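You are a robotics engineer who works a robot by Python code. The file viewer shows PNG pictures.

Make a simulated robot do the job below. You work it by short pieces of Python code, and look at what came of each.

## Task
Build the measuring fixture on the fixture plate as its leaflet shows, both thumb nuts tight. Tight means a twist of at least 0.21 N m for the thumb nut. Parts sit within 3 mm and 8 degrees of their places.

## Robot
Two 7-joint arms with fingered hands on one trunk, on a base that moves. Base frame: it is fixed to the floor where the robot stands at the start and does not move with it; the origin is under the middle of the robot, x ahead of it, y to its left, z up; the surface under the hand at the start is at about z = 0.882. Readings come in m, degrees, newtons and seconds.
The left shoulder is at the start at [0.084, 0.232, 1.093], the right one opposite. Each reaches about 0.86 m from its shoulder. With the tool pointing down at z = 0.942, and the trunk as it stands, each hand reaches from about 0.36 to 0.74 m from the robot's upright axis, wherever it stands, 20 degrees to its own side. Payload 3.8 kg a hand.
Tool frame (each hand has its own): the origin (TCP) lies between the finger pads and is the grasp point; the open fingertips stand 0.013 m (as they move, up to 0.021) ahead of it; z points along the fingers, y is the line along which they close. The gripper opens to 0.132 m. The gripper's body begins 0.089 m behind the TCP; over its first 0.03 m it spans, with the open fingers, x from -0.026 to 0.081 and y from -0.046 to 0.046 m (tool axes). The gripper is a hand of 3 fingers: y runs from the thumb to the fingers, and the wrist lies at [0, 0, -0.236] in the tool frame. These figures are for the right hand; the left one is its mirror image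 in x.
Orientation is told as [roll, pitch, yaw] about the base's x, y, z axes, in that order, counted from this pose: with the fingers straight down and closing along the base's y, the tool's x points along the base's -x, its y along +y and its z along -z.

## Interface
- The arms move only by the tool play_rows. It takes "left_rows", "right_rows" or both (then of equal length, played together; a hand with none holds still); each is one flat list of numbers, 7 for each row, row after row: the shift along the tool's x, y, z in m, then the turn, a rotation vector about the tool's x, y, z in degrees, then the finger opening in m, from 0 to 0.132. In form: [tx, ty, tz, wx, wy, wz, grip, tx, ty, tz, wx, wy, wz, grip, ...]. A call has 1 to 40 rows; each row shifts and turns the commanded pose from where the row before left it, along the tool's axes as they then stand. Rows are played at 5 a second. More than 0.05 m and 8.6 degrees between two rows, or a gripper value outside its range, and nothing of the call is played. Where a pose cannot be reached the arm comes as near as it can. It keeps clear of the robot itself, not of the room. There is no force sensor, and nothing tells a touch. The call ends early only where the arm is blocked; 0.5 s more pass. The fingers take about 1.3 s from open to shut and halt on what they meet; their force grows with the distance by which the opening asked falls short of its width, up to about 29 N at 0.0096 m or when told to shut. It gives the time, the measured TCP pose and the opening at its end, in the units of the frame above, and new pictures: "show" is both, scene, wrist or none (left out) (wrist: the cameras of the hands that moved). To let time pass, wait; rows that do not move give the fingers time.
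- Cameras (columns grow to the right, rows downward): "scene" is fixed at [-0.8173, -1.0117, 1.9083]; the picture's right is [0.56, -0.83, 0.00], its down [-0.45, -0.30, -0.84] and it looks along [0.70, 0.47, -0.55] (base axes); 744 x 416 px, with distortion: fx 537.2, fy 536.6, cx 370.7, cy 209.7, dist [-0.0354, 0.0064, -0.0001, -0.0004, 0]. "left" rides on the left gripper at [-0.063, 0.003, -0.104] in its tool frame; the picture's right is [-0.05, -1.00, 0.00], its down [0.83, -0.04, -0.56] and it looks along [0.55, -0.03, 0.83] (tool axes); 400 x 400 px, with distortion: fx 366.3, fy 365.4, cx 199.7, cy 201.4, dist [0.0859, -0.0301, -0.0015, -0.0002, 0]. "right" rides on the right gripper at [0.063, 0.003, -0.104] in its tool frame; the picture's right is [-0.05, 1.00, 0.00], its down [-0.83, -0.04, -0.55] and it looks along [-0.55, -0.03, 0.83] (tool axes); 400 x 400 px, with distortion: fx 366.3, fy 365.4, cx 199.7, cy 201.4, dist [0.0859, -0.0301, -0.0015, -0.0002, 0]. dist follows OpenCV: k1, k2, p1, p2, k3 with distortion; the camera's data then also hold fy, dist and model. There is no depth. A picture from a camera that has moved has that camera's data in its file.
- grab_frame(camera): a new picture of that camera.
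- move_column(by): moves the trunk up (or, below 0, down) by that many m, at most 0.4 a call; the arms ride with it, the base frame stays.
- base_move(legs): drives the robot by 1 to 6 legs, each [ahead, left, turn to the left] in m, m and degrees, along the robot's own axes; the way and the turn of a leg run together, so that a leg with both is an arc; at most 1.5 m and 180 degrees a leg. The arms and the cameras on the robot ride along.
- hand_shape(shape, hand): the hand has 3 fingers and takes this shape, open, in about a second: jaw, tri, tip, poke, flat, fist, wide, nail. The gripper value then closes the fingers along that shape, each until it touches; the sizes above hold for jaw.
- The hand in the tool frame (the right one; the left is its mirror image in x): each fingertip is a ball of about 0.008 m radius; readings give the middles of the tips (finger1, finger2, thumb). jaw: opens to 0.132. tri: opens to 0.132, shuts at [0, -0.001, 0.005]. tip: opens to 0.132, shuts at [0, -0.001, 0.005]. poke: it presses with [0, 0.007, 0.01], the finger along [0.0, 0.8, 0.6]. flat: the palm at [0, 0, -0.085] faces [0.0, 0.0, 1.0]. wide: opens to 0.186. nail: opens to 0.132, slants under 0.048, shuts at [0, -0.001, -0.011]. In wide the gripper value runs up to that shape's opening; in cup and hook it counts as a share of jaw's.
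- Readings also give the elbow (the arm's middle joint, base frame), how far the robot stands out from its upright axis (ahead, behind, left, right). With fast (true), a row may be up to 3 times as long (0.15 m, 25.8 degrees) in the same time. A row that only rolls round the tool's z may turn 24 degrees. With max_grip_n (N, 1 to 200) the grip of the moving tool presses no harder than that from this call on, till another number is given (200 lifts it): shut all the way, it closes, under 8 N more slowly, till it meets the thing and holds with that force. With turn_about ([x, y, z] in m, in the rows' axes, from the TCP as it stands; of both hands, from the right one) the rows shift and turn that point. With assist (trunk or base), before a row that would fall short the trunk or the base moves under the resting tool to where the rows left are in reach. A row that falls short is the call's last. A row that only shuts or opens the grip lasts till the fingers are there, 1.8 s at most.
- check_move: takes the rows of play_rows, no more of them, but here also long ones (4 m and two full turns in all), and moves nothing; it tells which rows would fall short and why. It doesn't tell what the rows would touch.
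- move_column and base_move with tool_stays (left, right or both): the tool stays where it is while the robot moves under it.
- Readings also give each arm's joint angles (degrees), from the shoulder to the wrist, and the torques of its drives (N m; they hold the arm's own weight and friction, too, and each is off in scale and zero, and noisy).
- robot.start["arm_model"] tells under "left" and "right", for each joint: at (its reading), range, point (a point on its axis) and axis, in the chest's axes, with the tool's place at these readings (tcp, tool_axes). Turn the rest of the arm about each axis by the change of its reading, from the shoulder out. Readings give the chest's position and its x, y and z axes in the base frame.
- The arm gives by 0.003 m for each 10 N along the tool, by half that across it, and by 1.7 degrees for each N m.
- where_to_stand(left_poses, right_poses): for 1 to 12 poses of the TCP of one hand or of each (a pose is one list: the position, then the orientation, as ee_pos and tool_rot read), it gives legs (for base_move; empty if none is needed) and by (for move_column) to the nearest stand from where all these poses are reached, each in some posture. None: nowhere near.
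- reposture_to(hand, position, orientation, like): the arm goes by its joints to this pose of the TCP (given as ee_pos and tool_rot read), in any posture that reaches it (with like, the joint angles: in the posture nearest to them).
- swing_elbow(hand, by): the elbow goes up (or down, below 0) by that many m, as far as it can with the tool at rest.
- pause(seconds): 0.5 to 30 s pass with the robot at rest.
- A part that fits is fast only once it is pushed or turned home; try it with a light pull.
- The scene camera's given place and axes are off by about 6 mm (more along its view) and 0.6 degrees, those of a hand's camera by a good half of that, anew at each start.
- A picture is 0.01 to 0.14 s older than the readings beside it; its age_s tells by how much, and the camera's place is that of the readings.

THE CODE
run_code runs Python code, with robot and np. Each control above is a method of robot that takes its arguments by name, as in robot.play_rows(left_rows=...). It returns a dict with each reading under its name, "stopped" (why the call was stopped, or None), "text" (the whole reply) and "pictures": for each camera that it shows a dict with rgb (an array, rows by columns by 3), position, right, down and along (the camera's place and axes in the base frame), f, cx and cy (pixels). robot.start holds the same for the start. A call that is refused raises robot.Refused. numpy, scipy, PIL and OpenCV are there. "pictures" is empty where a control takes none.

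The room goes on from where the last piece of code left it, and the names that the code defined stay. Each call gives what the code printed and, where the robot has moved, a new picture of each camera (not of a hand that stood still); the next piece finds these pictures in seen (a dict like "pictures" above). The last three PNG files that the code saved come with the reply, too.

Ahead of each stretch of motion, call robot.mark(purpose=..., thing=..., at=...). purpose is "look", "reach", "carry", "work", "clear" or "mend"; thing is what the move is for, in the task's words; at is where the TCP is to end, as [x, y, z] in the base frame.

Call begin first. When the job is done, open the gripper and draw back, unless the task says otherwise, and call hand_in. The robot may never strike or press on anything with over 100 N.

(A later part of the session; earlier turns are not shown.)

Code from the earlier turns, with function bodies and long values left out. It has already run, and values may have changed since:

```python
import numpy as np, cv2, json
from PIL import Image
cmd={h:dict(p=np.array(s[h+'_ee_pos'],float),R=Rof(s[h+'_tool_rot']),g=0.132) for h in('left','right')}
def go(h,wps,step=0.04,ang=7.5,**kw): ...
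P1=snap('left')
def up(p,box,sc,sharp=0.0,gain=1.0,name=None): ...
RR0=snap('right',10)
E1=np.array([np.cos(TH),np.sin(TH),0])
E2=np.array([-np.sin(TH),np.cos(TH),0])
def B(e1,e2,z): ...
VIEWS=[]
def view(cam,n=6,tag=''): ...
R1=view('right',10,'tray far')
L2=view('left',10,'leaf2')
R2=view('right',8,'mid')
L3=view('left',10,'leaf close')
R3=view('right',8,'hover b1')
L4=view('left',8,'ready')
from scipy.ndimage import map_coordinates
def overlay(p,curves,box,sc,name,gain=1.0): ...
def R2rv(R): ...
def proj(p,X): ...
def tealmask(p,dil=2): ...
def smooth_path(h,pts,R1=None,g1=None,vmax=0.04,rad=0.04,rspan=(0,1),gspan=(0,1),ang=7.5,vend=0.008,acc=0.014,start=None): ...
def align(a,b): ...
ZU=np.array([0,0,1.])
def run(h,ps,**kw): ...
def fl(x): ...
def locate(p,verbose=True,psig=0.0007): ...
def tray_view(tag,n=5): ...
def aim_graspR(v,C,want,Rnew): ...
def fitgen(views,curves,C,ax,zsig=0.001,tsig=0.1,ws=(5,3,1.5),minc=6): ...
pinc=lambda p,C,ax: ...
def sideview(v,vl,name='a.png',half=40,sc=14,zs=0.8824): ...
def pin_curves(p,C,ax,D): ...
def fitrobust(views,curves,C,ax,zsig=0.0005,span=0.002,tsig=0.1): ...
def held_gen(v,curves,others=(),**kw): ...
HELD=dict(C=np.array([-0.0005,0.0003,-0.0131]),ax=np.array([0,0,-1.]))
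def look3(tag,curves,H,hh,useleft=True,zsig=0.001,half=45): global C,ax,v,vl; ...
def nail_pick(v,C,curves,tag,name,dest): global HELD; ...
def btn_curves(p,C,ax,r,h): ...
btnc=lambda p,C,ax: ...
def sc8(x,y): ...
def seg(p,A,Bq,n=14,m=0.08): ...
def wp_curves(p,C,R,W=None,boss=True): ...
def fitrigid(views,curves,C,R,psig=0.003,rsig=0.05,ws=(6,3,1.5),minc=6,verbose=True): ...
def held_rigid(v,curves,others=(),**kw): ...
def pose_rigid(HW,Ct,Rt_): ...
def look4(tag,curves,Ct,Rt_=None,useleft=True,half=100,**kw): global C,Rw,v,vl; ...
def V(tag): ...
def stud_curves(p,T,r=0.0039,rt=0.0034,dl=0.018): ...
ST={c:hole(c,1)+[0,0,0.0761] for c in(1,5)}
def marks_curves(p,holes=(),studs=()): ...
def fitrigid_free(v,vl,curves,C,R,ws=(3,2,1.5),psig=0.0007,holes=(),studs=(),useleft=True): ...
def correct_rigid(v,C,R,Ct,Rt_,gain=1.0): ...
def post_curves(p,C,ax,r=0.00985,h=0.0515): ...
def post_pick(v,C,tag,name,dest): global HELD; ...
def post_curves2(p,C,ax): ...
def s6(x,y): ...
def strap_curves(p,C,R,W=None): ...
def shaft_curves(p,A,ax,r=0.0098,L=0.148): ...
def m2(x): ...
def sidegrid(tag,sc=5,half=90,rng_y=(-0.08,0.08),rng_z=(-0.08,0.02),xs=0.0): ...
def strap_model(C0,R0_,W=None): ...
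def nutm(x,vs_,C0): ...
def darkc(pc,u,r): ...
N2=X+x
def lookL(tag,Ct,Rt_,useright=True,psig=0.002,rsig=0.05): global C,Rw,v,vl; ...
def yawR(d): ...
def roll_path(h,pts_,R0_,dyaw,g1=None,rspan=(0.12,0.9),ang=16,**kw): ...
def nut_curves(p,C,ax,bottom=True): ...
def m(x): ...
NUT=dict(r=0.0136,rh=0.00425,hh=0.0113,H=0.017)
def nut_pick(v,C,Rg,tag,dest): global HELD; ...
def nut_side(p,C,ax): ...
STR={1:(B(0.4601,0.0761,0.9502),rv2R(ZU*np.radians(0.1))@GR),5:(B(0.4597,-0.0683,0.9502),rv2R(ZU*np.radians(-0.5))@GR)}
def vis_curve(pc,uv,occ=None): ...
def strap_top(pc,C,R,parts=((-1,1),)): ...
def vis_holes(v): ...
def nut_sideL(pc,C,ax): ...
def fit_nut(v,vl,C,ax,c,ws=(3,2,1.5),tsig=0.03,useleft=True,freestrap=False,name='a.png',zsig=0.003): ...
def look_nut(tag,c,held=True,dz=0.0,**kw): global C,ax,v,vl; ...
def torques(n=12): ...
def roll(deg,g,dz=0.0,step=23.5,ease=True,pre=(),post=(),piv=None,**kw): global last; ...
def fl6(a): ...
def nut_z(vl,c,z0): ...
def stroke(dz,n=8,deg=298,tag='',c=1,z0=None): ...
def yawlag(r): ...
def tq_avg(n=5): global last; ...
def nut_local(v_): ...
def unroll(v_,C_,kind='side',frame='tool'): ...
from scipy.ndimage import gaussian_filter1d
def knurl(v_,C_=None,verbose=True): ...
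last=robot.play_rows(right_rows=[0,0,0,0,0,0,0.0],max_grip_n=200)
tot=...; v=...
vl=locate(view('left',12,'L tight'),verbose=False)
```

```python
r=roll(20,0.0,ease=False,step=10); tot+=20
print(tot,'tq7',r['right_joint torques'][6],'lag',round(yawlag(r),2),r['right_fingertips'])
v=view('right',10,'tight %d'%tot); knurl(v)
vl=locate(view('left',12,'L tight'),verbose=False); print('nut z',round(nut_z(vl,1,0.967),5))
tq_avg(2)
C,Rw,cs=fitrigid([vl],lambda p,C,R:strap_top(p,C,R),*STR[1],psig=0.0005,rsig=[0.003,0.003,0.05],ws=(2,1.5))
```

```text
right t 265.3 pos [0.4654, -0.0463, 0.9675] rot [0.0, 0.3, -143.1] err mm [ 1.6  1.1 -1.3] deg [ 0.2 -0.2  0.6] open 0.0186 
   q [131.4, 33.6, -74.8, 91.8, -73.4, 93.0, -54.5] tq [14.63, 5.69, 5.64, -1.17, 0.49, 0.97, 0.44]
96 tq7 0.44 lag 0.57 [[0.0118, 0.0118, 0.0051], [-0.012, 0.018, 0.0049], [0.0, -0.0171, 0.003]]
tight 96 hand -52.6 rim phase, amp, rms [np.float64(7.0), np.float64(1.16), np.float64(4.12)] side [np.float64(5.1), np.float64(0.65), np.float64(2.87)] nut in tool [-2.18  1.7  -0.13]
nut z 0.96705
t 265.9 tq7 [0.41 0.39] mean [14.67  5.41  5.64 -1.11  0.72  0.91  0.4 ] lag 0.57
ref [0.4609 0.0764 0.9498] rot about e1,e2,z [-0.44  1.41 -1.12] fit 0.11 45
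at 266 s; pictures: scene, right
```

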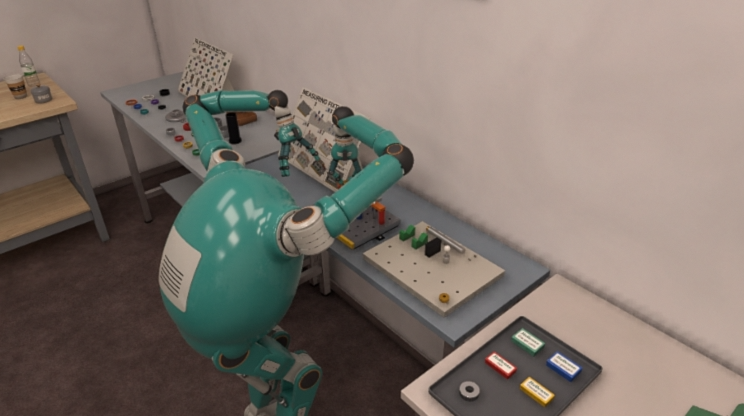

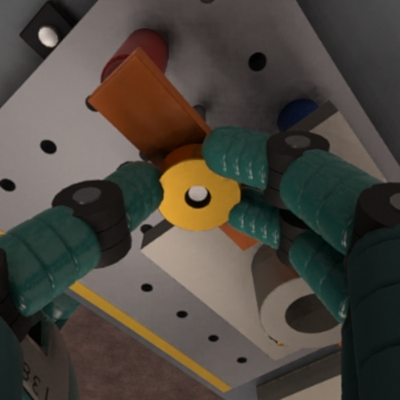

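```python
robot.mark(purpose='clear',thing='thumb nut',at=fl(ST[1]+[0,0,0.04]))
go('right',[(None,None,0.038,1),(None,None,0.038,1)])
vl=locate(view('left',10,'L rel n1'),verbose=False); print('nut z',round(nut_z(vl,1,0.967),5))
robot.mark(purpose='reach',thing='thumb nut',at=fl(N2))
p0=cmd['right']['p']; tg=N2+B(0.0015,0.0026,0.02)
print(np.degrees(R2rv(cmd['right']['R']@yawR(142).T)))
ps=smooth_path('right',[np.r_[p0[:2],1.0],np.r_[tg[:2],0.995],tg],yawR(142),0.038,rad=0.028,vmax=0.045)
run('right',ps)
v=tray_view('pre n2')
C,ax,cs=fitrobust([v],nut_curves,N2,ZU,zsig=0.0005,tsig=0.002)
tp,tR=v['tool']; print('in tool',np.round(tR.T@(C-tp)*1000,1))
overlay(v['cal'],[c[1] for c in cs],(100,80,300,260),4,'a.png',1.2);
```

```text
right t 267.3 pos [0.463, -0.0482, 0.9678] rot [0.0, 0.0, -143.9] err mm [-0.8 -0.8 -1. ] deg [ 0.   0.  -0.2] open 0.0397 
   q [131.4, 33.7, -74.8, 92.0, -73.2, 93.1, -53.9] tq [14.86, 4.64, 5.96, -1.79, 0.01, -0.01, -0.02]
nut z 0.9671
[0. 0. 0.]
right t 271.3 pos [0.1987, -0.5639, 0.92] rot [-0.1, -0.1, -143.7] err mm [-1.8 -0.7  1. ] deg [ 0.   0.1 -0. ] open 0.0395 
   q [107.7, 131.9, -83.6, 119.6, -72.4, 84.0, -130.3] tq [2.21, 3.36, 5.54, -1.57, -0.01, 0.0, 0.04]
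pre n2 marks 1 rms 0.19 tool [ 0.3432 -0.4907  0.9206] true-read [-0.5 -1.   0.2] true-cmd [-1.99 -2.54  1.55] [-0.02  0.04 -0.09] sd [0.14 0.3  0.69]
   tips [[0.0117, 0.0273, 0.0051], [-0.0113, 0.0268, 0.0044], [-0.0005, -0.0273, 0.0031]]
ref [ 0.3439 -0.4908  0.9005] lean [ 0.1 -0.4] score 91 of 104
in tool [ 0.4  0.6 20.1]
at 271 s; pictures: scene, right, a.png
```

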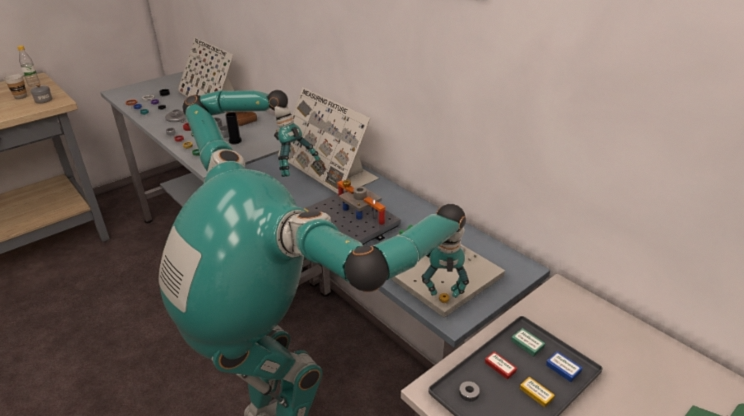

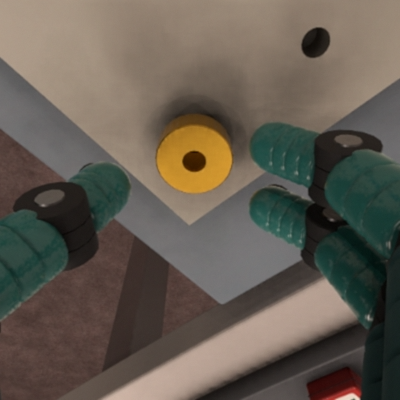

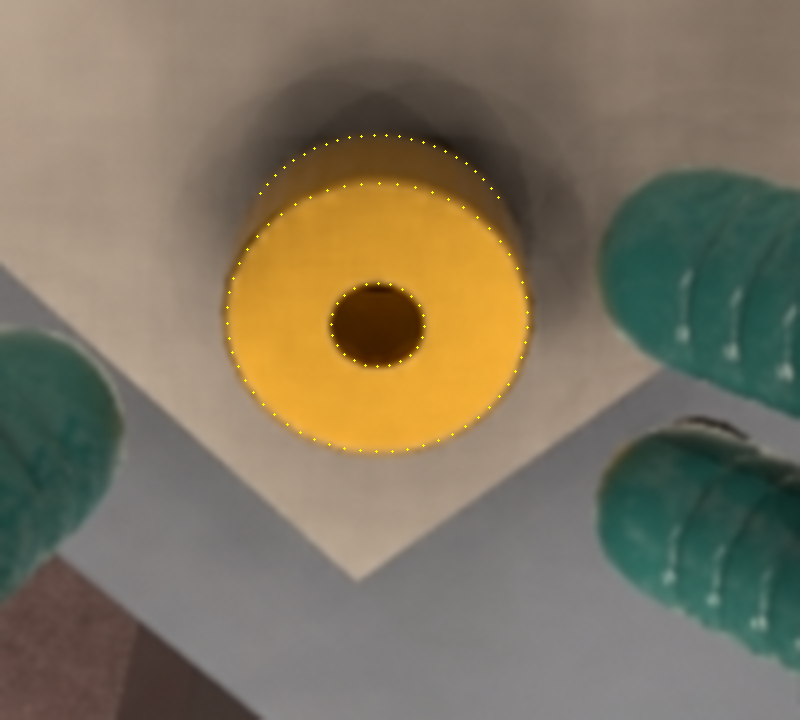

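```python
v,C,ax=nut_pick(v,C-[0,0,0.0003],yawR(142),'n2',ST[5]+[0,0,0.01])
tp,tR=v['tool']
if np.linalg.norm(HELD['C']-[0.0003,0.0006,0.0003])<0.002:
    Y0=233
    tg=ST[5]+[0,0,0.0035+0.0174]+B(-0.0005,0.0021,0.0012)-yawR(Y0)@np.r_[HELD['C'][:2],0]
    p0=cmd['right']['p']
    ps=roll_path('right',[np.r_[p0[:2],0.998],np.r_[tg[:2],0.998],tg],yawR(142),Y0-142,None,rspan=(0.05,0.92),rad=0.05,ang=8.3,acc=0.011)
    run('right',ps)
    look_nut('hover n2',5)
```

```text
right t 273.5 pos [0.1993, -0.5627, 0.8993] rot [0.0, -0.1, -143.9] err mm [-1.4  0.2  0.4] deg [-0.1  0.1 -0.2] open 0.0189 
   q [108.7, 131.3, -88.3, 120.6, -74.8, 80.7, -129.6] tq [1.76, 2.38, 5.69, -1.73, 0.02, -0.05, 0.03]
tips [[0.0127, 0.0178, 0.0052], [-0.012, 0.0183, 0.0055], [-0.0001, -0.0194, 0.0041]]
right t 274.4 pos [0.1984, -0.5643, 0.9153] rot [0.1, 0.1, -143.7] err mm [-2.3 -1.4  0.4] deg [-0.  -0.1 -0. ] open 0.0188 
   q [109.1, 131.7, -85.8, 120.0, -73.4, 83.6, -129.9] tq [2.31, 1.99, 6.06, -2.04, 0.05, -0.01, 0.02]
lift n2 marks 1 rms 0.23 tool [ 0.3433 -0.4906  0.9153] true-read [-0.8 -1.4  0.3] true-cmd [-1.91 -2.87  0.4 ] [ 0.01 -0.11 -0.04] sd [0.14 0.31 0.71]
   tips [[0.0127, 0.0178, 0.0052], [-0.0123, 0.0169, 0.0053], [0.0004, -0.0183, 0.004]]
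ref [ 0.3442 -0.4917  0.9157] lean [ 0.1 -1.4] score 74 of 104
in tool [-0.3  1.3 -0.4] [-1.   1.1]
right t 278.0 pos [0.4225, -0.1892, 0.9852] rot [-0.1, -0.2, -53.0] err mm [-0.7 -1.2 -1.2] deg [-0.2 -0.  -0.3] open 0.0189 
   q [124.6, 58.0, -68.7, 110.1, -71.2, 97.5, -150.5] tq [13.14, 3.71, 6.19, -1.69, 0.02, -0.08, 0.06]
holes 3 hand shift [-0.15  0.82  0.13] true-cmd [ 0.69 -0.97 -0.89] strap turn 0.29 fit 0.15 228
nut top [ 0.4597 -0.0667  0.9863] lean [0.2 0.6] bottom-stud top mm [-0.07  1.05  5.04] in tool [-0.05  1.3  -0.84]
tips [[0.0123, 0.017, 0.0049], [-0.0115, 0.017, 0.0049], [0.0004, -0.0183, 0.004]]
at 278 s; pictures: scene, right, a.png
```

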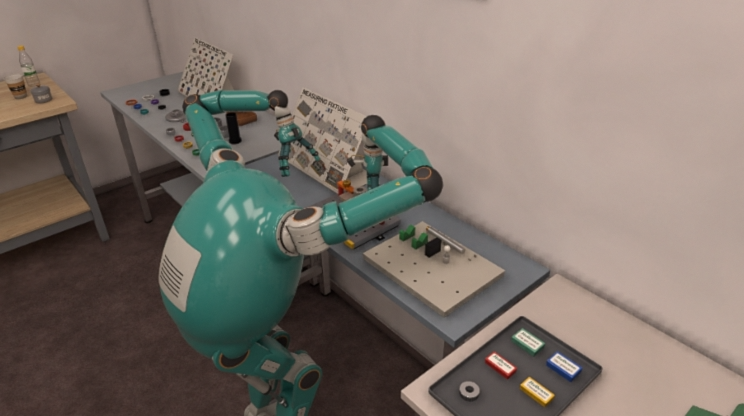

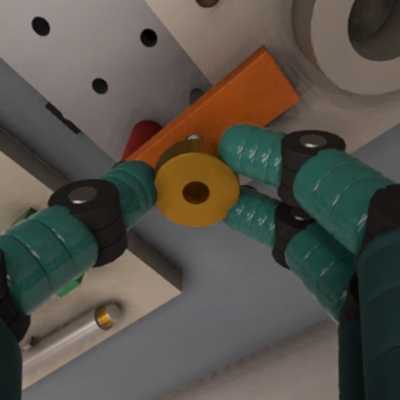

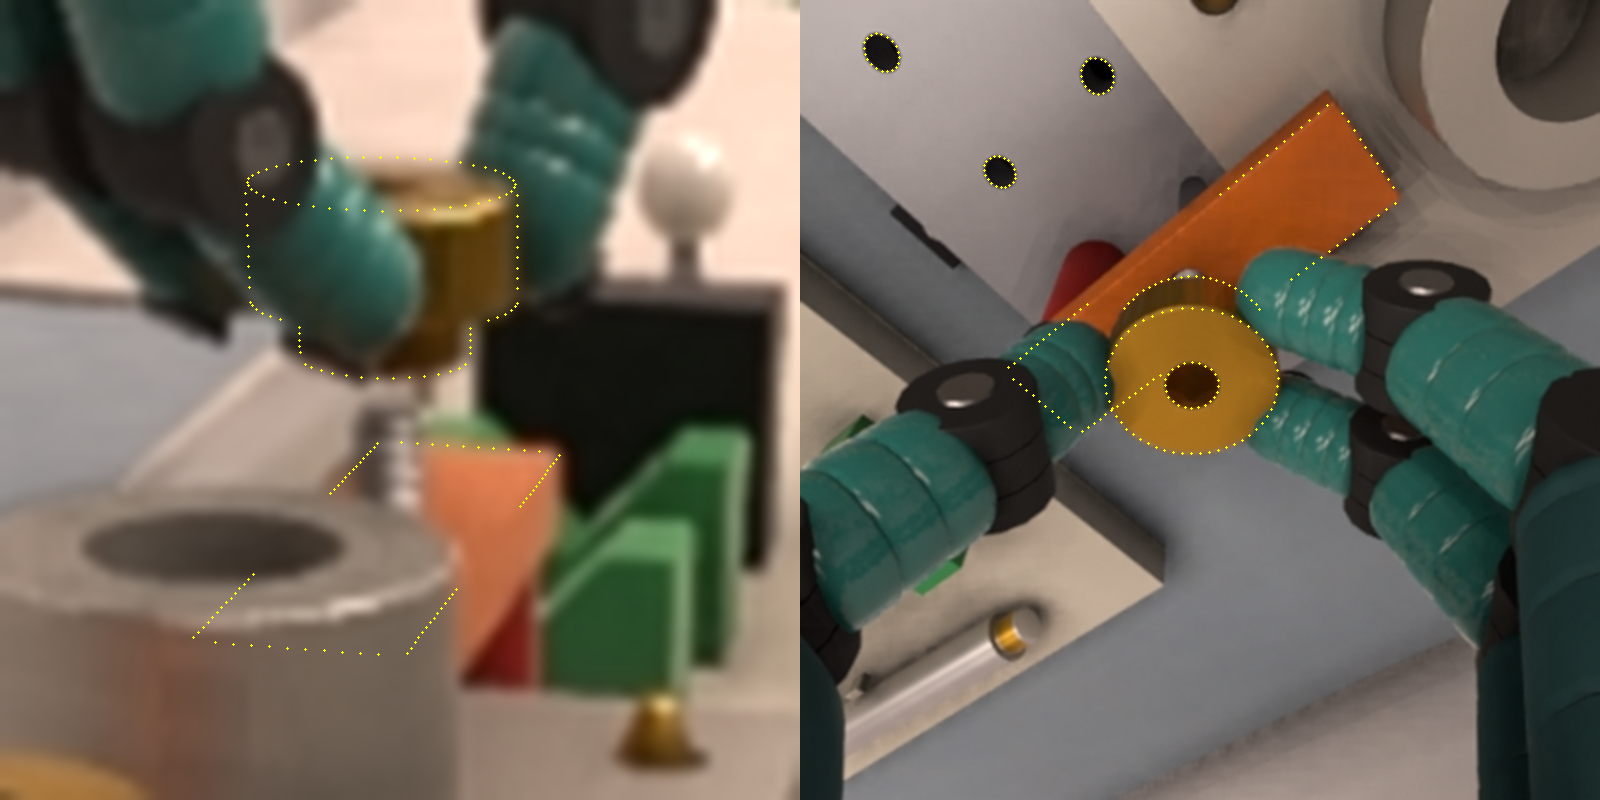

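```python
err=C-ax*NUT['H']*0.85-ST[5]; err[2]=0
p1=cmd['right']['p']-err
go('right',[(p1-[0,0,0.003],None,None,1),(p1-[0,0,0.0055],None,None,1),(p1-[0,0,0.0085],None,None,1)])
look_nut('on n2',5)
```

```text
right t 278.9 pos [0.422, -0.1914, 0.9773] rot [-0.1, -0.2, -53.0] err mm [-1.  -2.3 -0.6] deg [-0.2 -0.  -0.3] open 0.0189 
   q [123.6, 58.2, -68.9, 111.1, -72.0, 96.8, -150.1] tq [13.4, 3.45, 6.12, -1.53, 0.1, 0.1, 0.0]
holes 3 hand shift [-0.16  0.78  0.1 ] true-cmd [-0.04 -0.69 -1.01] strap turn 0.31 fit 0.18 238
nut top [ 0.459  -0.0674  0.9779] lean [-0.5  0. ] bottom-stud top mm [-0.58  0.53 -3.41] in tool [ 0.06  1.34 -1.01]
tips [[0.0123, 0.017, 0.0049], [-0.0115, 0.017, 0.0049], [0.0004, -0.0183, 0.004]]
at 279 s; pictures: scene, right, a.png
```

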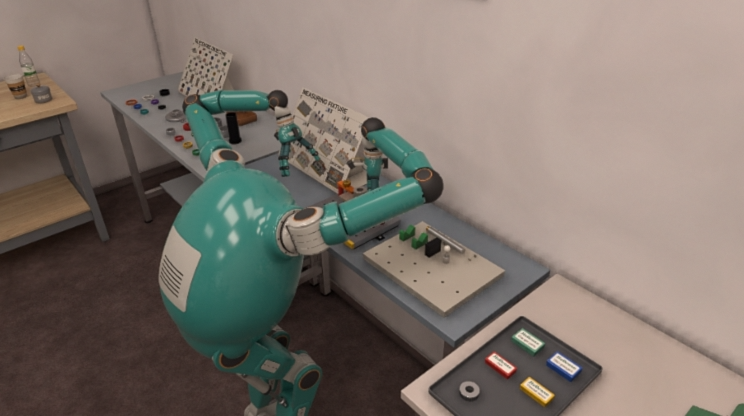

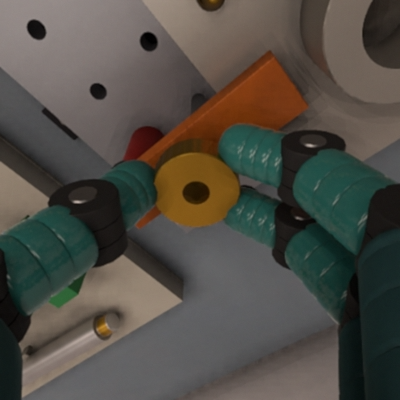

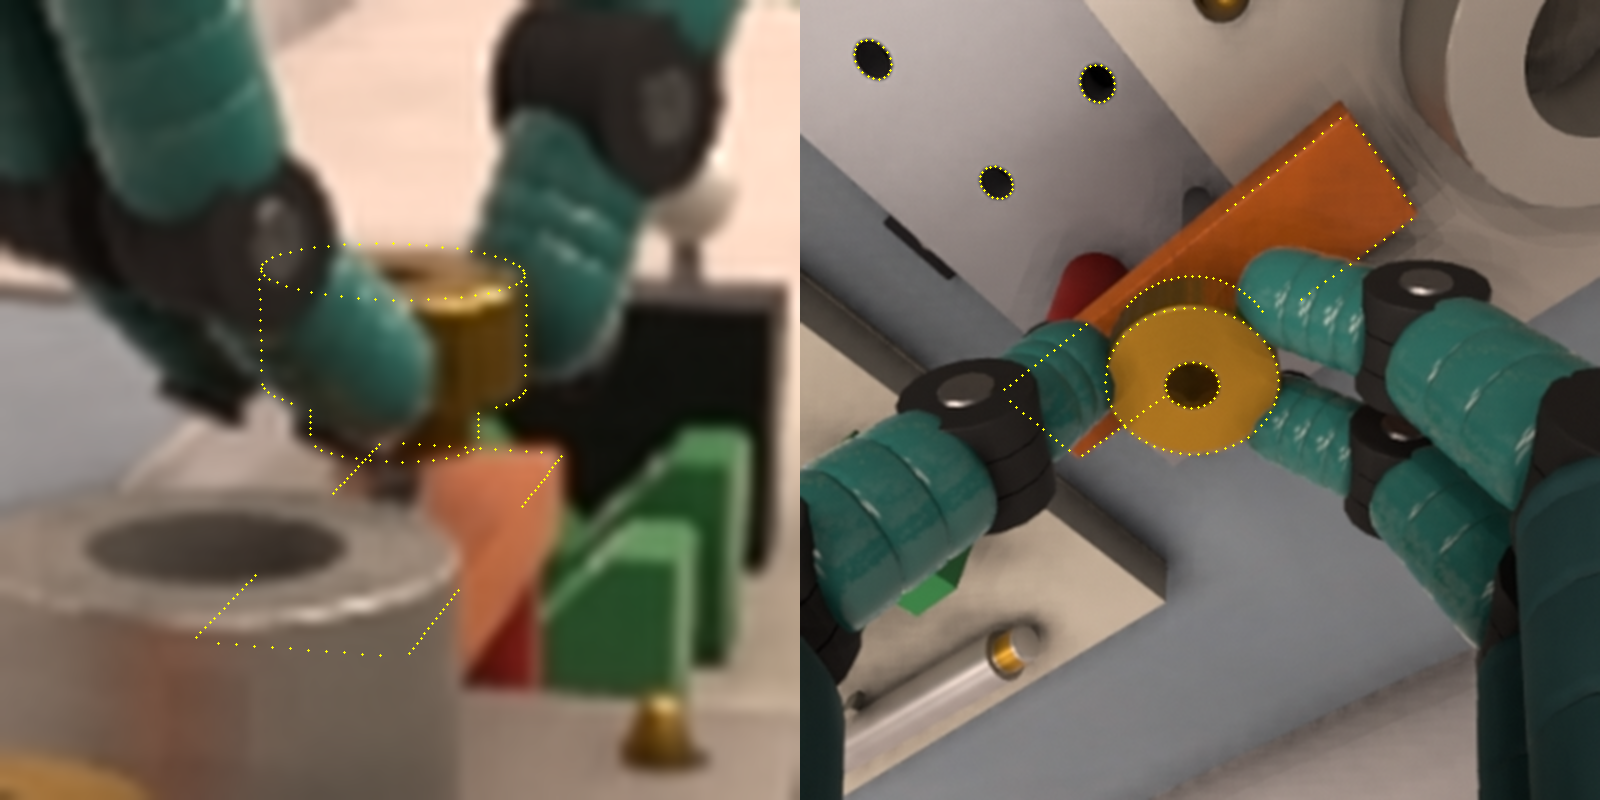

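```python
p1=cmd['right']['p']+B(0.0005,-0.0004,0)
go('right',[(p1-[0,0,0.0035],None,None,1),(p1-[0,0,0.0065],None,None,1)])
look_nut('on2 n2',5)
print('z by left',nut_z(vl,5,C[2]))
```

```text
right t 279.8 pos [0.4226, -0.1902, 0.9717] rot [0.0, -0.2, -53.0] err mm [-0.7 -0.6  0.3] deg [-0.2 -0.1 -0.3] open 0.019 
   q [123.0, 58.2, -69.1, 111.4, -72.6, 96.3, -150.1] tq [12.81, 3.55, 5.27, -1.14, 0.07, 0.35, 0.06]
holes 3 hand shift [-0.09  0.72 -0.09] true-cmd [-0.08 -0.13  0.07] strap turn 0.31 fit 0.2 242
nut top [ 0.4594 -0.0671  0.9722] lean [-2.2  1. ] bottom-stud top mm [ 0.24  0.53 -9.03] in tool [ 0.23  1.37 -0.79]
tips [[0.0123, 0.017, 0.0049], [-0.0115, 0.017, 0.0049], [0.0004, -0.0183, 0.004]]
z by left 0.9722778361726868
at 280 s; pictures: scene, right, a.png
```

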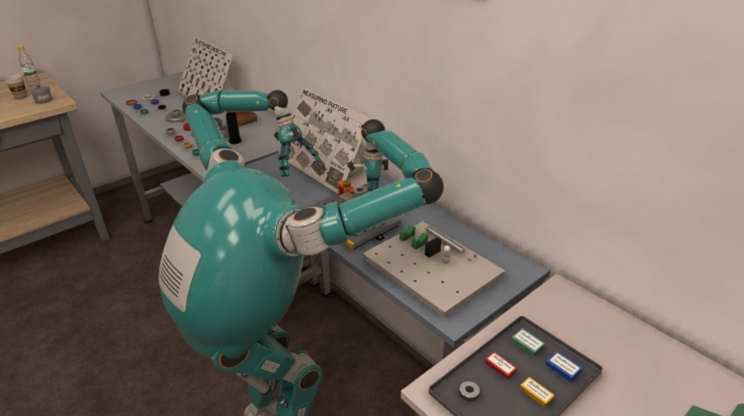

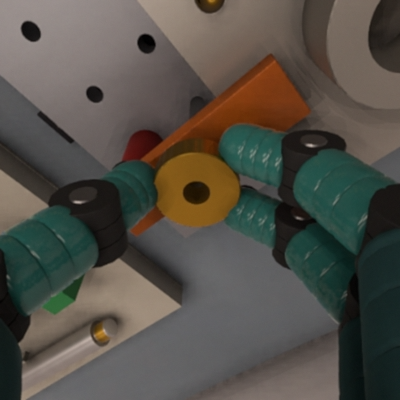

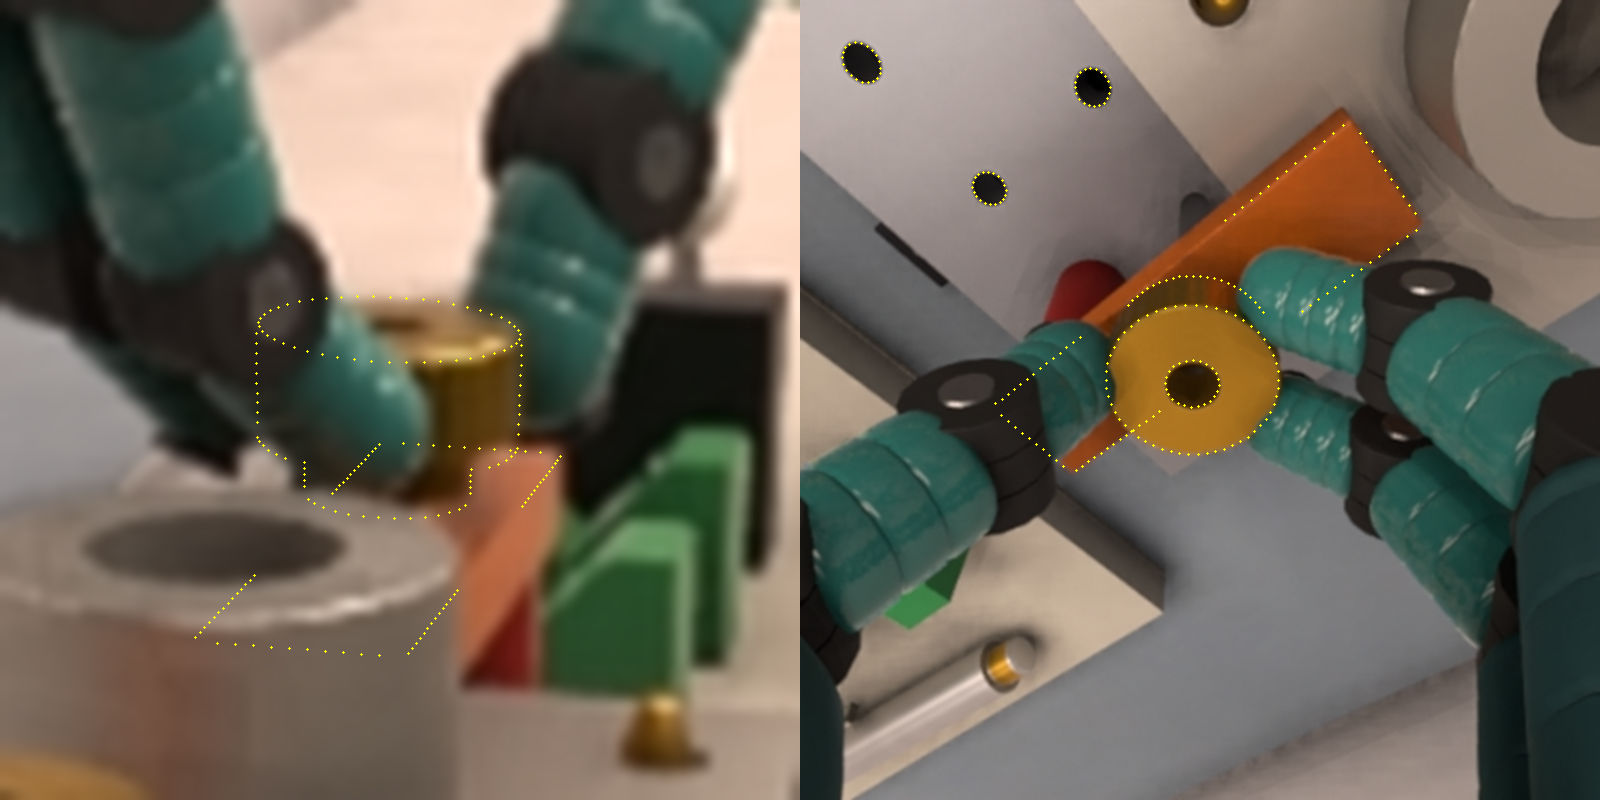

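```python
robot.mark(purpose='work',thing='thumb nut',at=fl(ST[5]+[0,0,0.004]))
PIV=np.array([-0.0006,0.0019,0.0])
go('right',[(cmd['right']['p']+B(-0.0003,0.0006,0),None,None,1)])
zp=0.9722
for k,dz in enumerate([0.0003,0.0008,0.0005,0.0]):
    r=roll(310,0.0,dz=dz,pre=[(0,0.0)] if k else [],max_grip_n=8)
    if r is None or r['stopped']: break
    tq=r['right_joint torques'][6]
    r=roll(-310,0.035,pre=[(0,0.035),(0,0.035)])
    if r is None or r['stopped']: break
    look_nut('back%d n2'%(k+1),5,held=False,dz=-0.001,freestrap=True)
    z_=nut_z(vl,5,zp-0.001); print('== stroke',k+1,'tq7',tq,'nut z',round(z_,5),'moved',round((zp-z_)*1000,2))
    if zp-z_<0.0006: break
    zp=z_
```

```text
right t 280.1 pos [0.4225, -0.1902, 0.9716] rot [0.0, -0.2, -53.0] err mm [-0.7 -1.3  0.2] deg [-0.2 -0.1 -0.3] open 0.0187 
   q [123.0, 58.2, -69.1, 111.4, -72.6, 96.3, -150.1] tq [12.86, 3.72, 5.3, -1.25, 0.15, 0.31, 0.02]
right t 283.6 pos [0.4229, -0.1907, 0.9708] rot [0.2, 0.0, -3.0] err mm [-1.5 -0.6 -0.3] deg [ 0.2 -0.  -0.3] open 0.0191 
   q [152.7, 59.0, -108.1, 111.3, -57.4, 73.0, 148.6] tq [12.27, 2.07, 4.92, -2.78, 0.29, 0.55, -0.01]
right t 288.2 pos [0.4221, -0.1902, 0.9712] rot [0.0, -0.2, -52.8] err mm [-1.1 -1.3  0.1] deg [-0.2 -0.1 -0.1] open 0.0343 
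   q [124.3, 58.4, -69.8, 111.5, -72.0, 96.1, -150.4] tq [13.15, 2.92, 6.07, -1.86, 0.09, 0.03, 0.05]
holes 3 hand shift [-0.06  0.86 -0.11] true-cmd [-0.47 -0.7  -0.19] strap turn 0.35 fit 0.16 257
nut top [ 0.4595 -0.0671  0.9714] lean [-0.3 -0.1] bottom-stud top mm [-0.17  0.85 -9.84] in tool [-0.45  1.83 -0.56]
tips [[0.0118, 0.0259, 0.0042], [-0.0125, 0.0263, 0.0055], [0.0003, -0.0261, 0.0041]]
== stroke 1 tq7 -0.01 nut z 0.9712 moved 1.0
right t 292.7 pos [0.4237, -0.1901, 0.9687] rot [0.1, 0.1, -2.5] err mm [-0.7  0.  -1.6] deg [0.1 0.1 0.2] open 0.0206 
   q [152.8, 58.9, -108.2, 111.4, -57.4, 72.9, 148.4] tq [12.72, 1.71, 4.97, -3.19, 0.06, 0.17, 0.09]
right t 297.4 pos [0.4224, -0.1895, 0.9682] rot [-0.1, 0.0, -52.5] err mm [-0.8 -0.6 -2.1] deg [-0.1  0.1  0.2] open 0.0342 
   q [122.4, 58.1, -69.1, 111.6, -72.9, 96.0, -150.5] tq [13.61, 4.04, 6.24, -1.23, -0.06, 0.04, -0.04]
holes 3 hand shift [-0.1   0.65 -0.03] true-cmd [-0.12 -0.7  -1.35] strap turn 0.33 fit 0.2 262
nut top [ 0.4596 -0.0672  0.9701] lean [-0.3  0.4] bottom-stud top mm [ -0.09   0.62 -11.14] in tool [-0.29  1.62 -1.22]
tips [[0.0118, 0.0248, 0.0053], [-0.0121, 0.0253, 0.0057], [-0.0004, -0.0254, 0.004]]
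== stroke 2 tq7 0.09 nut z 0.97005 moved 1.15
right t 302.1 pos [0.4231, -0.1907, 0.9667] rot [-0.2, 0.2, -2.7] err mm [-1.3 -0.6 -3.1] deg [-0.2  0.2 -0. ] open 0.0204 
   q [152.8, 58.8, -108.0, 111.3, -57.5, 73.3, 148.8] tq [12.37, 1.22, 5.31, -3.36, 0.13, -0.1, 0.05]
right t 306.7 pos [0.4214, -0.1899, 0.9691] rot [0.1, 0.0, -52.6] err mm [-1.8 -1.  -0.7] deg [ 0.1 -0.1  0.1] open 0.0326 
   q [124.1, 58.7, -69.5, 111.7, -72.0, 96.0, -150.4] tq [13.13, 3.91, 5.68, -1.49, -0.03, -0.09, 0.05]
holes 3 hand shift [-0.03  0.76 -0.07] true-cmd [-0.53 -1.34 -0.77] strap turn 0.41 fit 0.16 263
nut top [ 0.4595 -0.0671  0.9694] lean [-0.4 -0.1] bottom-stud top mm [ -0.19   0.83 -11.88] in tool [-0.09  2.35 -0.39]
tips [[0.0118, 0.0246, 0.0043], [-0.0123, 0.0248, 0.0064], [0.0001, -0.0259, 0.0047]]
== stroke 3 tq7 0.05 nut z 0.969 moved 1.05
right t 311.2 pos [0.4229, -0.1919, 0.9685] rot [-0.1, 0.0, -2.9] err mm [-1.5 -1.8 -1.3] deg [-0.1  0.  -0.2] open 0.0194 
   q [152.2, 59.1, -107.4, 111.4, -57.9, 73.4, 149.1] tq [13.77, 2.59, 5.7, -3.31, 0.09, -0.06, 0.06]
right t 315.9 pos [0.4222, -0.19, 0.9698] rot [-0.1, 0.0, -52.6] err mm [-1.  -1.1  0. ] deg [-0.1  0.1  0.1] open 0.0339 
   q [123.0, 58.2, -68.9, 111.5, -72.6, 96.4, -150.3] tq [13.9, 3.27, 6.26, -1.99, 0.13, 0.11, 0.07]
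holes 3 hand shift [-0.13  0.71  0.03] true-cmd [-0.21 -0.71 -0.6 ] strap turn 0.37 fit 0.21 265
nut top [ 0.4595 -0.0671  0.9683] lean [-0.5 -0.1] bottom-stud top mm [ -0.15   0.8  -13.01] in tool [-0.24  1.65  0.91]
tips [[0.0127, 0.0253, 0.0054], [-0.0112, 0.0258, 0.006], [0.0003, -0.027, 0.0038]]
== stroke 4 tq7 0.06 nut z 0.968 moved 1.0
at 316 s; pictures: scene, right, a.png
```

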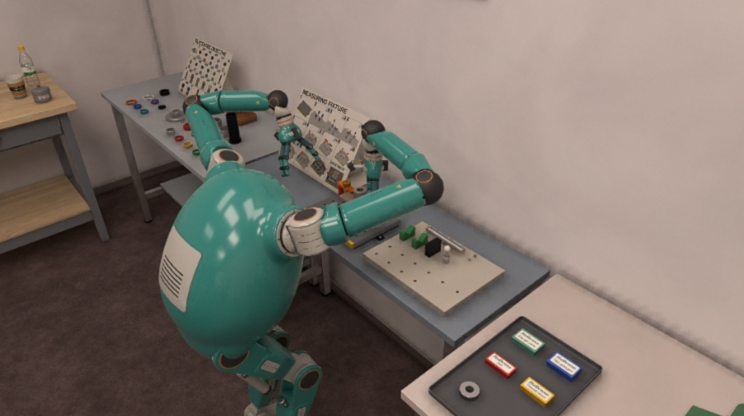

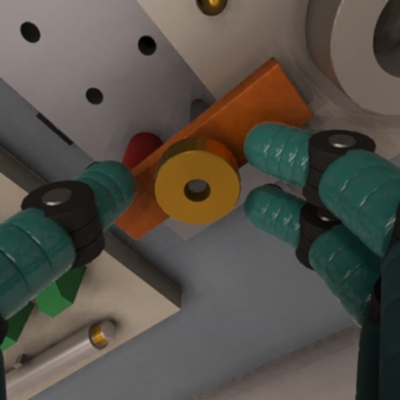

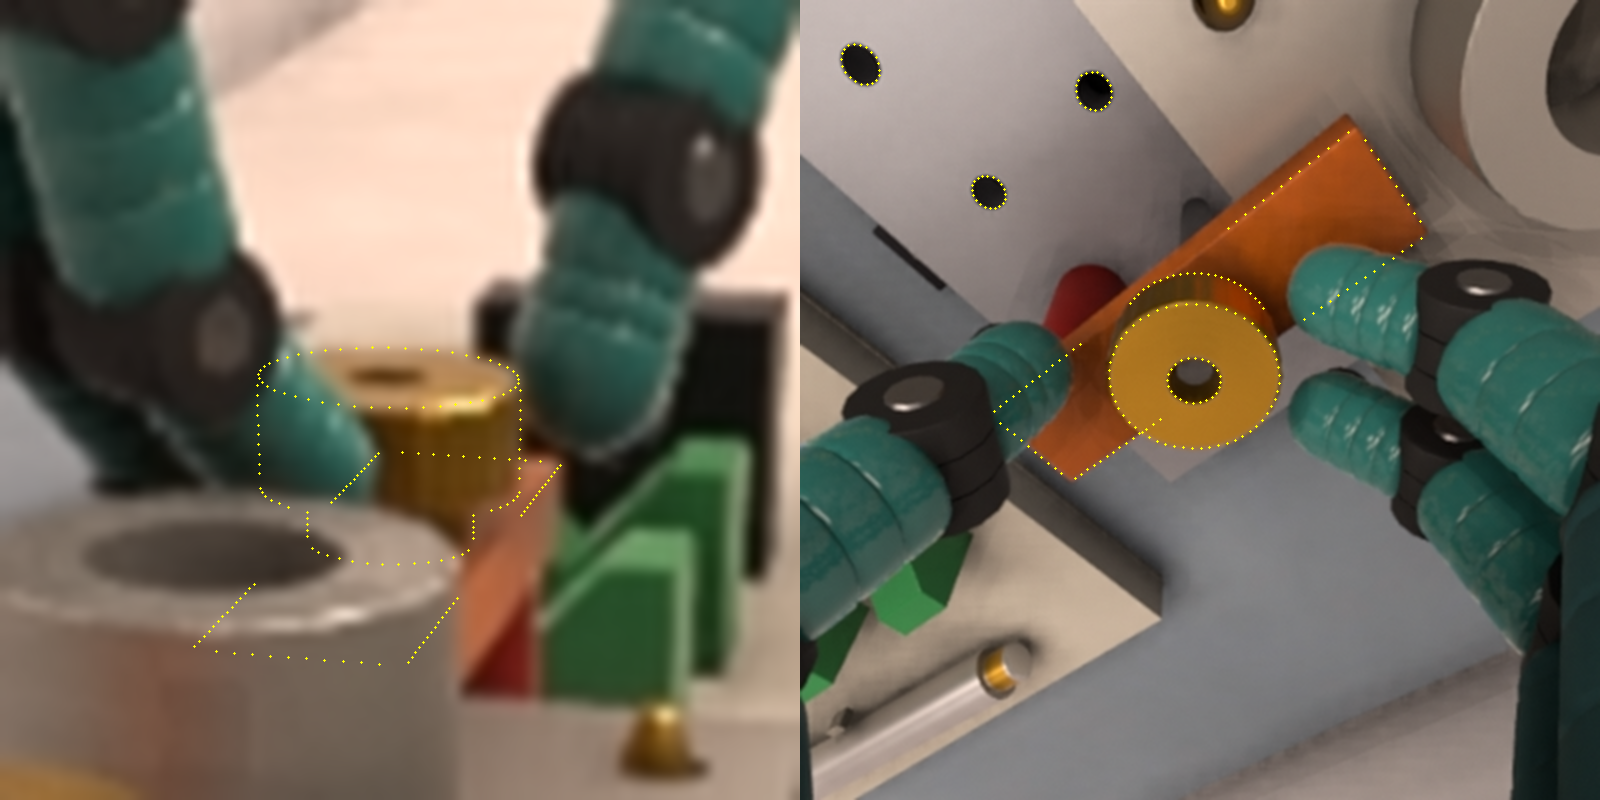

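```python
r=roll(265,0.0,dz=0.001,pre=[(0.0005,0.0)],max_grip_n=200)
print('tq7',r['right_joint torques'][6],'lag',round(yawlag(r),2),r['right_fingertips'])
tot=265
v=view('right',8,'t2 %d'%tot); knurl(v)
if r['right_joint torques'][6]<0.38:
    r=roll(45,0.0,ease=False,step=12); tot+=45
    print('tq7',r['right_joint torques'][6],'lag',round(yawlag(r),2),r['right_fingertips'])
    v=view('right',8,'t2 %d'%tot); knurl(v)
print(r['text'])
```

```text
right t 320.1 pos [0.4251, -0.1915, 0.9669] rot [-0.1, 0.0, 42.2] err mm [-0.8 -1.4 -1.4] deg [-0.1 -0.1 -0.1] open 0.0172 
   q [145.8, 59.9, -99.7, 111.2, -61.7, 77.6, 106.7] tq [13.73, 2.15, 6.32, -2.47, 0.73, -0.21, 0.2]
tq7 0.2 lag -0.13 [[0.0121, 0.0149, 0.0045], [-0.0124, 0.0171, 0.0054], [-0.0008, -0.0162, 0.0045]]
t2 265 hand 122.1 rim phase, amp, rms [np.float64(11.8), np.float64(0.48), np.float64(2.74)] side [np.float64(3.2), np.float64(1.84), np.float64(5.16)] nut in tool [ 0.14  1.87 -0.8 ]
right t 321.4 pos [0.4232, -0.192, 0.9673] rot [0.2, 0.2, -2.0] err mm [-1.2 -1.9 -1. ] deg [0.2 0.2 0.7] open 0.0167 
   q [151.6, 59.3, -106.7, 111.5, -58.3, 73.7, 148.6] tq [13.68, 1.36, 6.29, -3.58, 0.7, -0.44, 0.41]
tq7 0.41 lag 0.67 [[0.0119, 0.0146, 0.0038], [-0.0124, 0.0171, 0.0054], [-0.0008, -0.0162, 0.0045]]
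t2 310 hand 166.4 rim phase, amp, rms [np.float64(2.4), np.float64(0.42), np.float64(1.55)] side [np.float64(4.9), np.float64(2.16), np.float64(3.88)] nut in tool [-0.33  2.06 -0.35]
time_s: 321.4
left_ee_pos: [0.4358, 0.125, 0.9929]
left_tool_rot: [-0.1, 23.8, 81.2]
left_opening: 0.1307
left_shape: jaw
left_fingertips: [[-0.0119, 0.0744, 0.005], [0.0118, 0.0738, 0.005], [-0.0004, -0.0751, 0.0037]]
left_joint angles: [102.4, 108.6, -53.2, 131.7, -51.8, 74.2, 57.9]
left_joint torques: [3.61, 5.14, 5.04, -1.98, -0.06, -0.15, -0.09]
left_elbow: [0.3146, 0.4816, 1.168]
right_ee_pos: [0.4232, -0.192, 0.9673]
right_tool_rot: [0.2, 0.2, -2.0]
right_opening: 0.0167
right_shape: jaw
right_fingertips: [[0.0119, 0.0146, 0.0038], [-0.0124, 0.0171, 0.0054], [-0.0008, -0.0162, 0.0045]]
right_joint angles: [151.6, 59.3, -106.7, 111.5, -58.3, 73.7, 148.6]
right_joint torques: [13.68, 1.36, 6.29, -3.58, 0.7, -0.44, 0.41]
right_elbow: [0.2431, -0.4203, 1.2753]
right joints allow a turn about the tool's z of: [30.0, -330.0]
trunk travel left (down, up): [-0.373, 0.109]
robot x, y, heading: [0.0272, 0.0055, -15.7]
stands out: [0.483, 0.28, 0.612, 0.423]
chest position: [0.0661, -0.0053, 1.0714]
chest axes: [[0.8576, -0.2395, -0.4551], [0.2691, 0.9631, 0.0003], [0.4383, -0.1227, 0.8904]]
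at 321 s; pictures: scene, right
```

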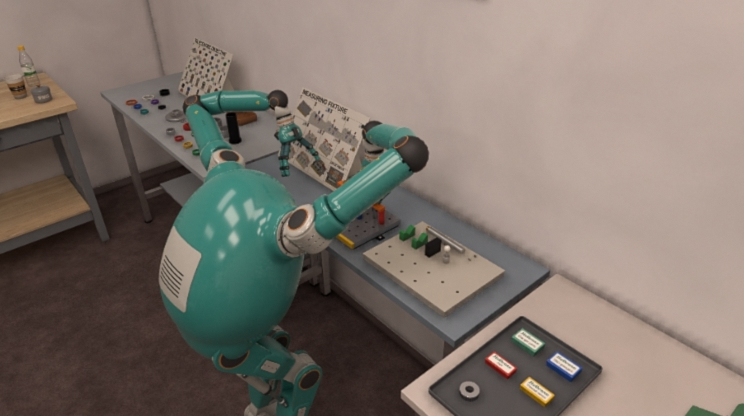

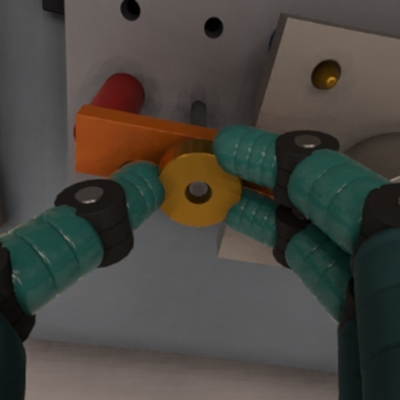

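```python
t_=tq_avg(2)
if t_>0.34:
    robot.mark(purpose='clear',thing='thumb nut',at=fl(ST[5]+[0,0,0.04]))
    go('right',[(None,None,0.040,1),(None,None,0.040,1)])
    look_nut('rel n2',5,held=False,dz=-0.001,freestrap=True,useleft=False)
    print(nut_z(vl,5,0.9672),nut_z(vl,1,0.9672))
# find the remaining parts in stored pictures
def seen_in(X,maxd=0.5):
    out=[]
    for x_ in VIEWS+[RR0,R1,L2,R2,L3,R3,L4,P1]:
        if not isinstance(x_,dict) or 'cal' not in x_: continue
        pc=x_['cal']; d=X-pc['position']
        if d@pc['along']/np.linalg.norm(d)<0.75: continue
        u=proj(pc,X)
        if 10<u[0]<390 and 10<u[1]<390 and np.linalg.norm(d)<maxd: out.append((round(np.linalg.norm(d),2),x_.get('tag'),np.round(u).tolist()))
    return sorted(out)
print(seen_in(B(0.474,-0.24,0.90),0.4)); print(seen_in(B(0.545,-0.30,0.895),0.45))
```

```text
t 321.9 tq7 [0.32 0.33] mean [13.58   1.605  6.43  -3.385  0.58  -0.445  0.325] lag 0.67
[(np.float64(0.17), 'pre b2', [25.0, 219.0]), (np.float64(0.19), 'lift b2', [44.0, 191.0]), (np.float64(0.2), 'hover b1', [24.0, 51.0]), (np.float64(0.2), 'hover b1', [24.0, 51.0]), (np.float64(0.21), 'pre b3', [60.0, 309.0]), (np.float64(0.24), 'after reposture', [59.0, 34.0]), (np.float64(0.25), 'pre b4', [84.0, 373.0]), (np.float64(0.28), 'back1 n2', [10.0, 290.0]), (np.float64(0.28), 'on n2', [15.0, 283.0]), (np.float64(0.28), 'on2 n2', [11.0, 290.0]), (np.float64(0.29), 'hover n2', [19.0, 274.0]), (np.float64(0.31), 'crossed', [57.0, 254.0]), (np.float64(0.31), 'lift r1', [108.0, 378.0]), (np.float64(0.31), 'pre r1', [107.0, 387.0]), (np.float64(0.33), 'mid', [130.0, 226.0]), (np.float64(0.33), 'mid', [130.0, 226.0]), (np.float64(0.35), 'R0', [260.0, 158.0])]
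[(np.float64(0.33), 'pre r2', [12.0, 380.0]), (np.float64(0.35), 'back1 n2', [45.0, 366.0]), (np.float64(0.35), 'back2 n2', [43.0, 369.0]), (np.float64(0.35), 'back3 n2', [43.0, 369.0]), (np.float64(0.35), 'back4 n2', [43.0, 368.0]), (np.float64(0.35), 'on n2', [49.0, 359.0]), (np.float64(0.35), 'on2 n2', [46.0, 365.0]), (np.float64(0.36), 'hover n2', [51.0, 349.0]), (np.float64(0.37), 'mid', [27.0, 227.0]), (np.float64(0.37), 'mid', [27.0, 227.0]), (np.float64(0.38), 'R0', [183.0, 204.0])]
at 322 s; pictures: scene
```

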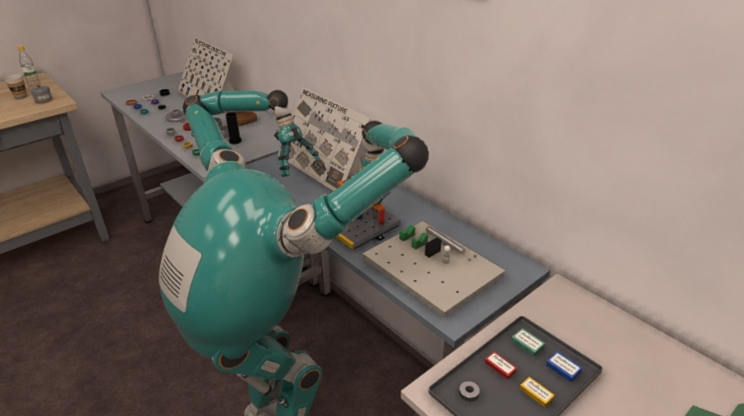

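```python
r=roll(15,0.0,ease=False,step=8); tot+=15
print('tq7',r['right_joint torques'][6],'lag',round(yawlag(r),2),r['right_fingertips'])
t_=(tq_avg(1)+r['right_joint torques'][6])/2
v=view('right',8,'t2 %d'%tot); knurl(v)
if t_>0.34:
    robot.mark(purpose='clear',thing='thumb nut',at=fl(ST[5]+[0,0,0.04]))
    go('right',[(None,None,0.040,1),(None,None,0.040,1)])
    look_nut('rel n2',5,held=False,dz=-0.001,freestrap=True,useleft=False)
    print(nut_z(vl,5,0.9672),nut_z(vl,1,0.9672))
```

```text
right t 322.9 pos [0.4229, -0.1912, 0.9664] rot [0.0, 0.2, -17.2] err mm [-1.  -1.3 -1.9] deg [0.1 0.2 0.5] open 0.0167 
   q [153.2, 58.9, -108.7, 111.6, -57.2, 72.5, 163.0] tq [13.87, 2.1, 6.14, -4.59, 0.14, -0.58, 0.52]
tq7 0.52 lag 0.47 [[0.0117, 0.0149, 0.0051], [-0.012, 0.0179, 0.0062], [-0.0008, -0.0162, 0.0045]]
t 323.2 tq7 [0.52] mean [13.47  1.8   6.24 -4.61  0.18 -0.55  0.52] lag 0.57
t2 325 hand -178.6 rim phase, amp, rms [np.float64(8.6), np.float64(0.15), np.float64(1.87)] side [np.float64(3.7), np.float64(0.88), np.float64(2.34)] nut in tool [-0.37  2.24 -0.57]
right t 324.6 pos [0.4241, -0.1897, 0.968] rot [0.0, 0.0, -17.8] err mm [ 0.2  0.2 -0.3] deg [ 0.   0.  -0.1] open 0.041 
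   q [153.3, 58.8, -108.8, 111.4, -57.1, 72.5, 163.5] tq [12.01, 1.53, 4.87, -3.16, 0.08, 0.03, -0.01]
holes 2 hand shift [0.53 0.29 0.72] true-cmd [ 0.75 -0.51  0.47] strap turn 0.19 fit 0.22 192
nut top [ 0.4598 -0.0673  0.9683] lean [-1.1 -0.2] bottom-stud top mm [  0.39   0.62 -13.  ] in tool [0.43 1.47 0.47]
tips [[0.0121, 0.0292, 0.0047], [-0.012, 0.0275, 0.0053], [-0.0002, -0.0305, 0.0041]]
code137:6: RuntimeWarning: invalid value encountered in divide
  w=np.clip(np.percentile(a[m_],80)-a[m_]-25,0,None); cen=np.array([(x_[m_]*w).sum(),(y[m_]*w).sum()])/w.sum()
0.9608 0.96705
at 325 s; pictures: scene, right, a.png
```

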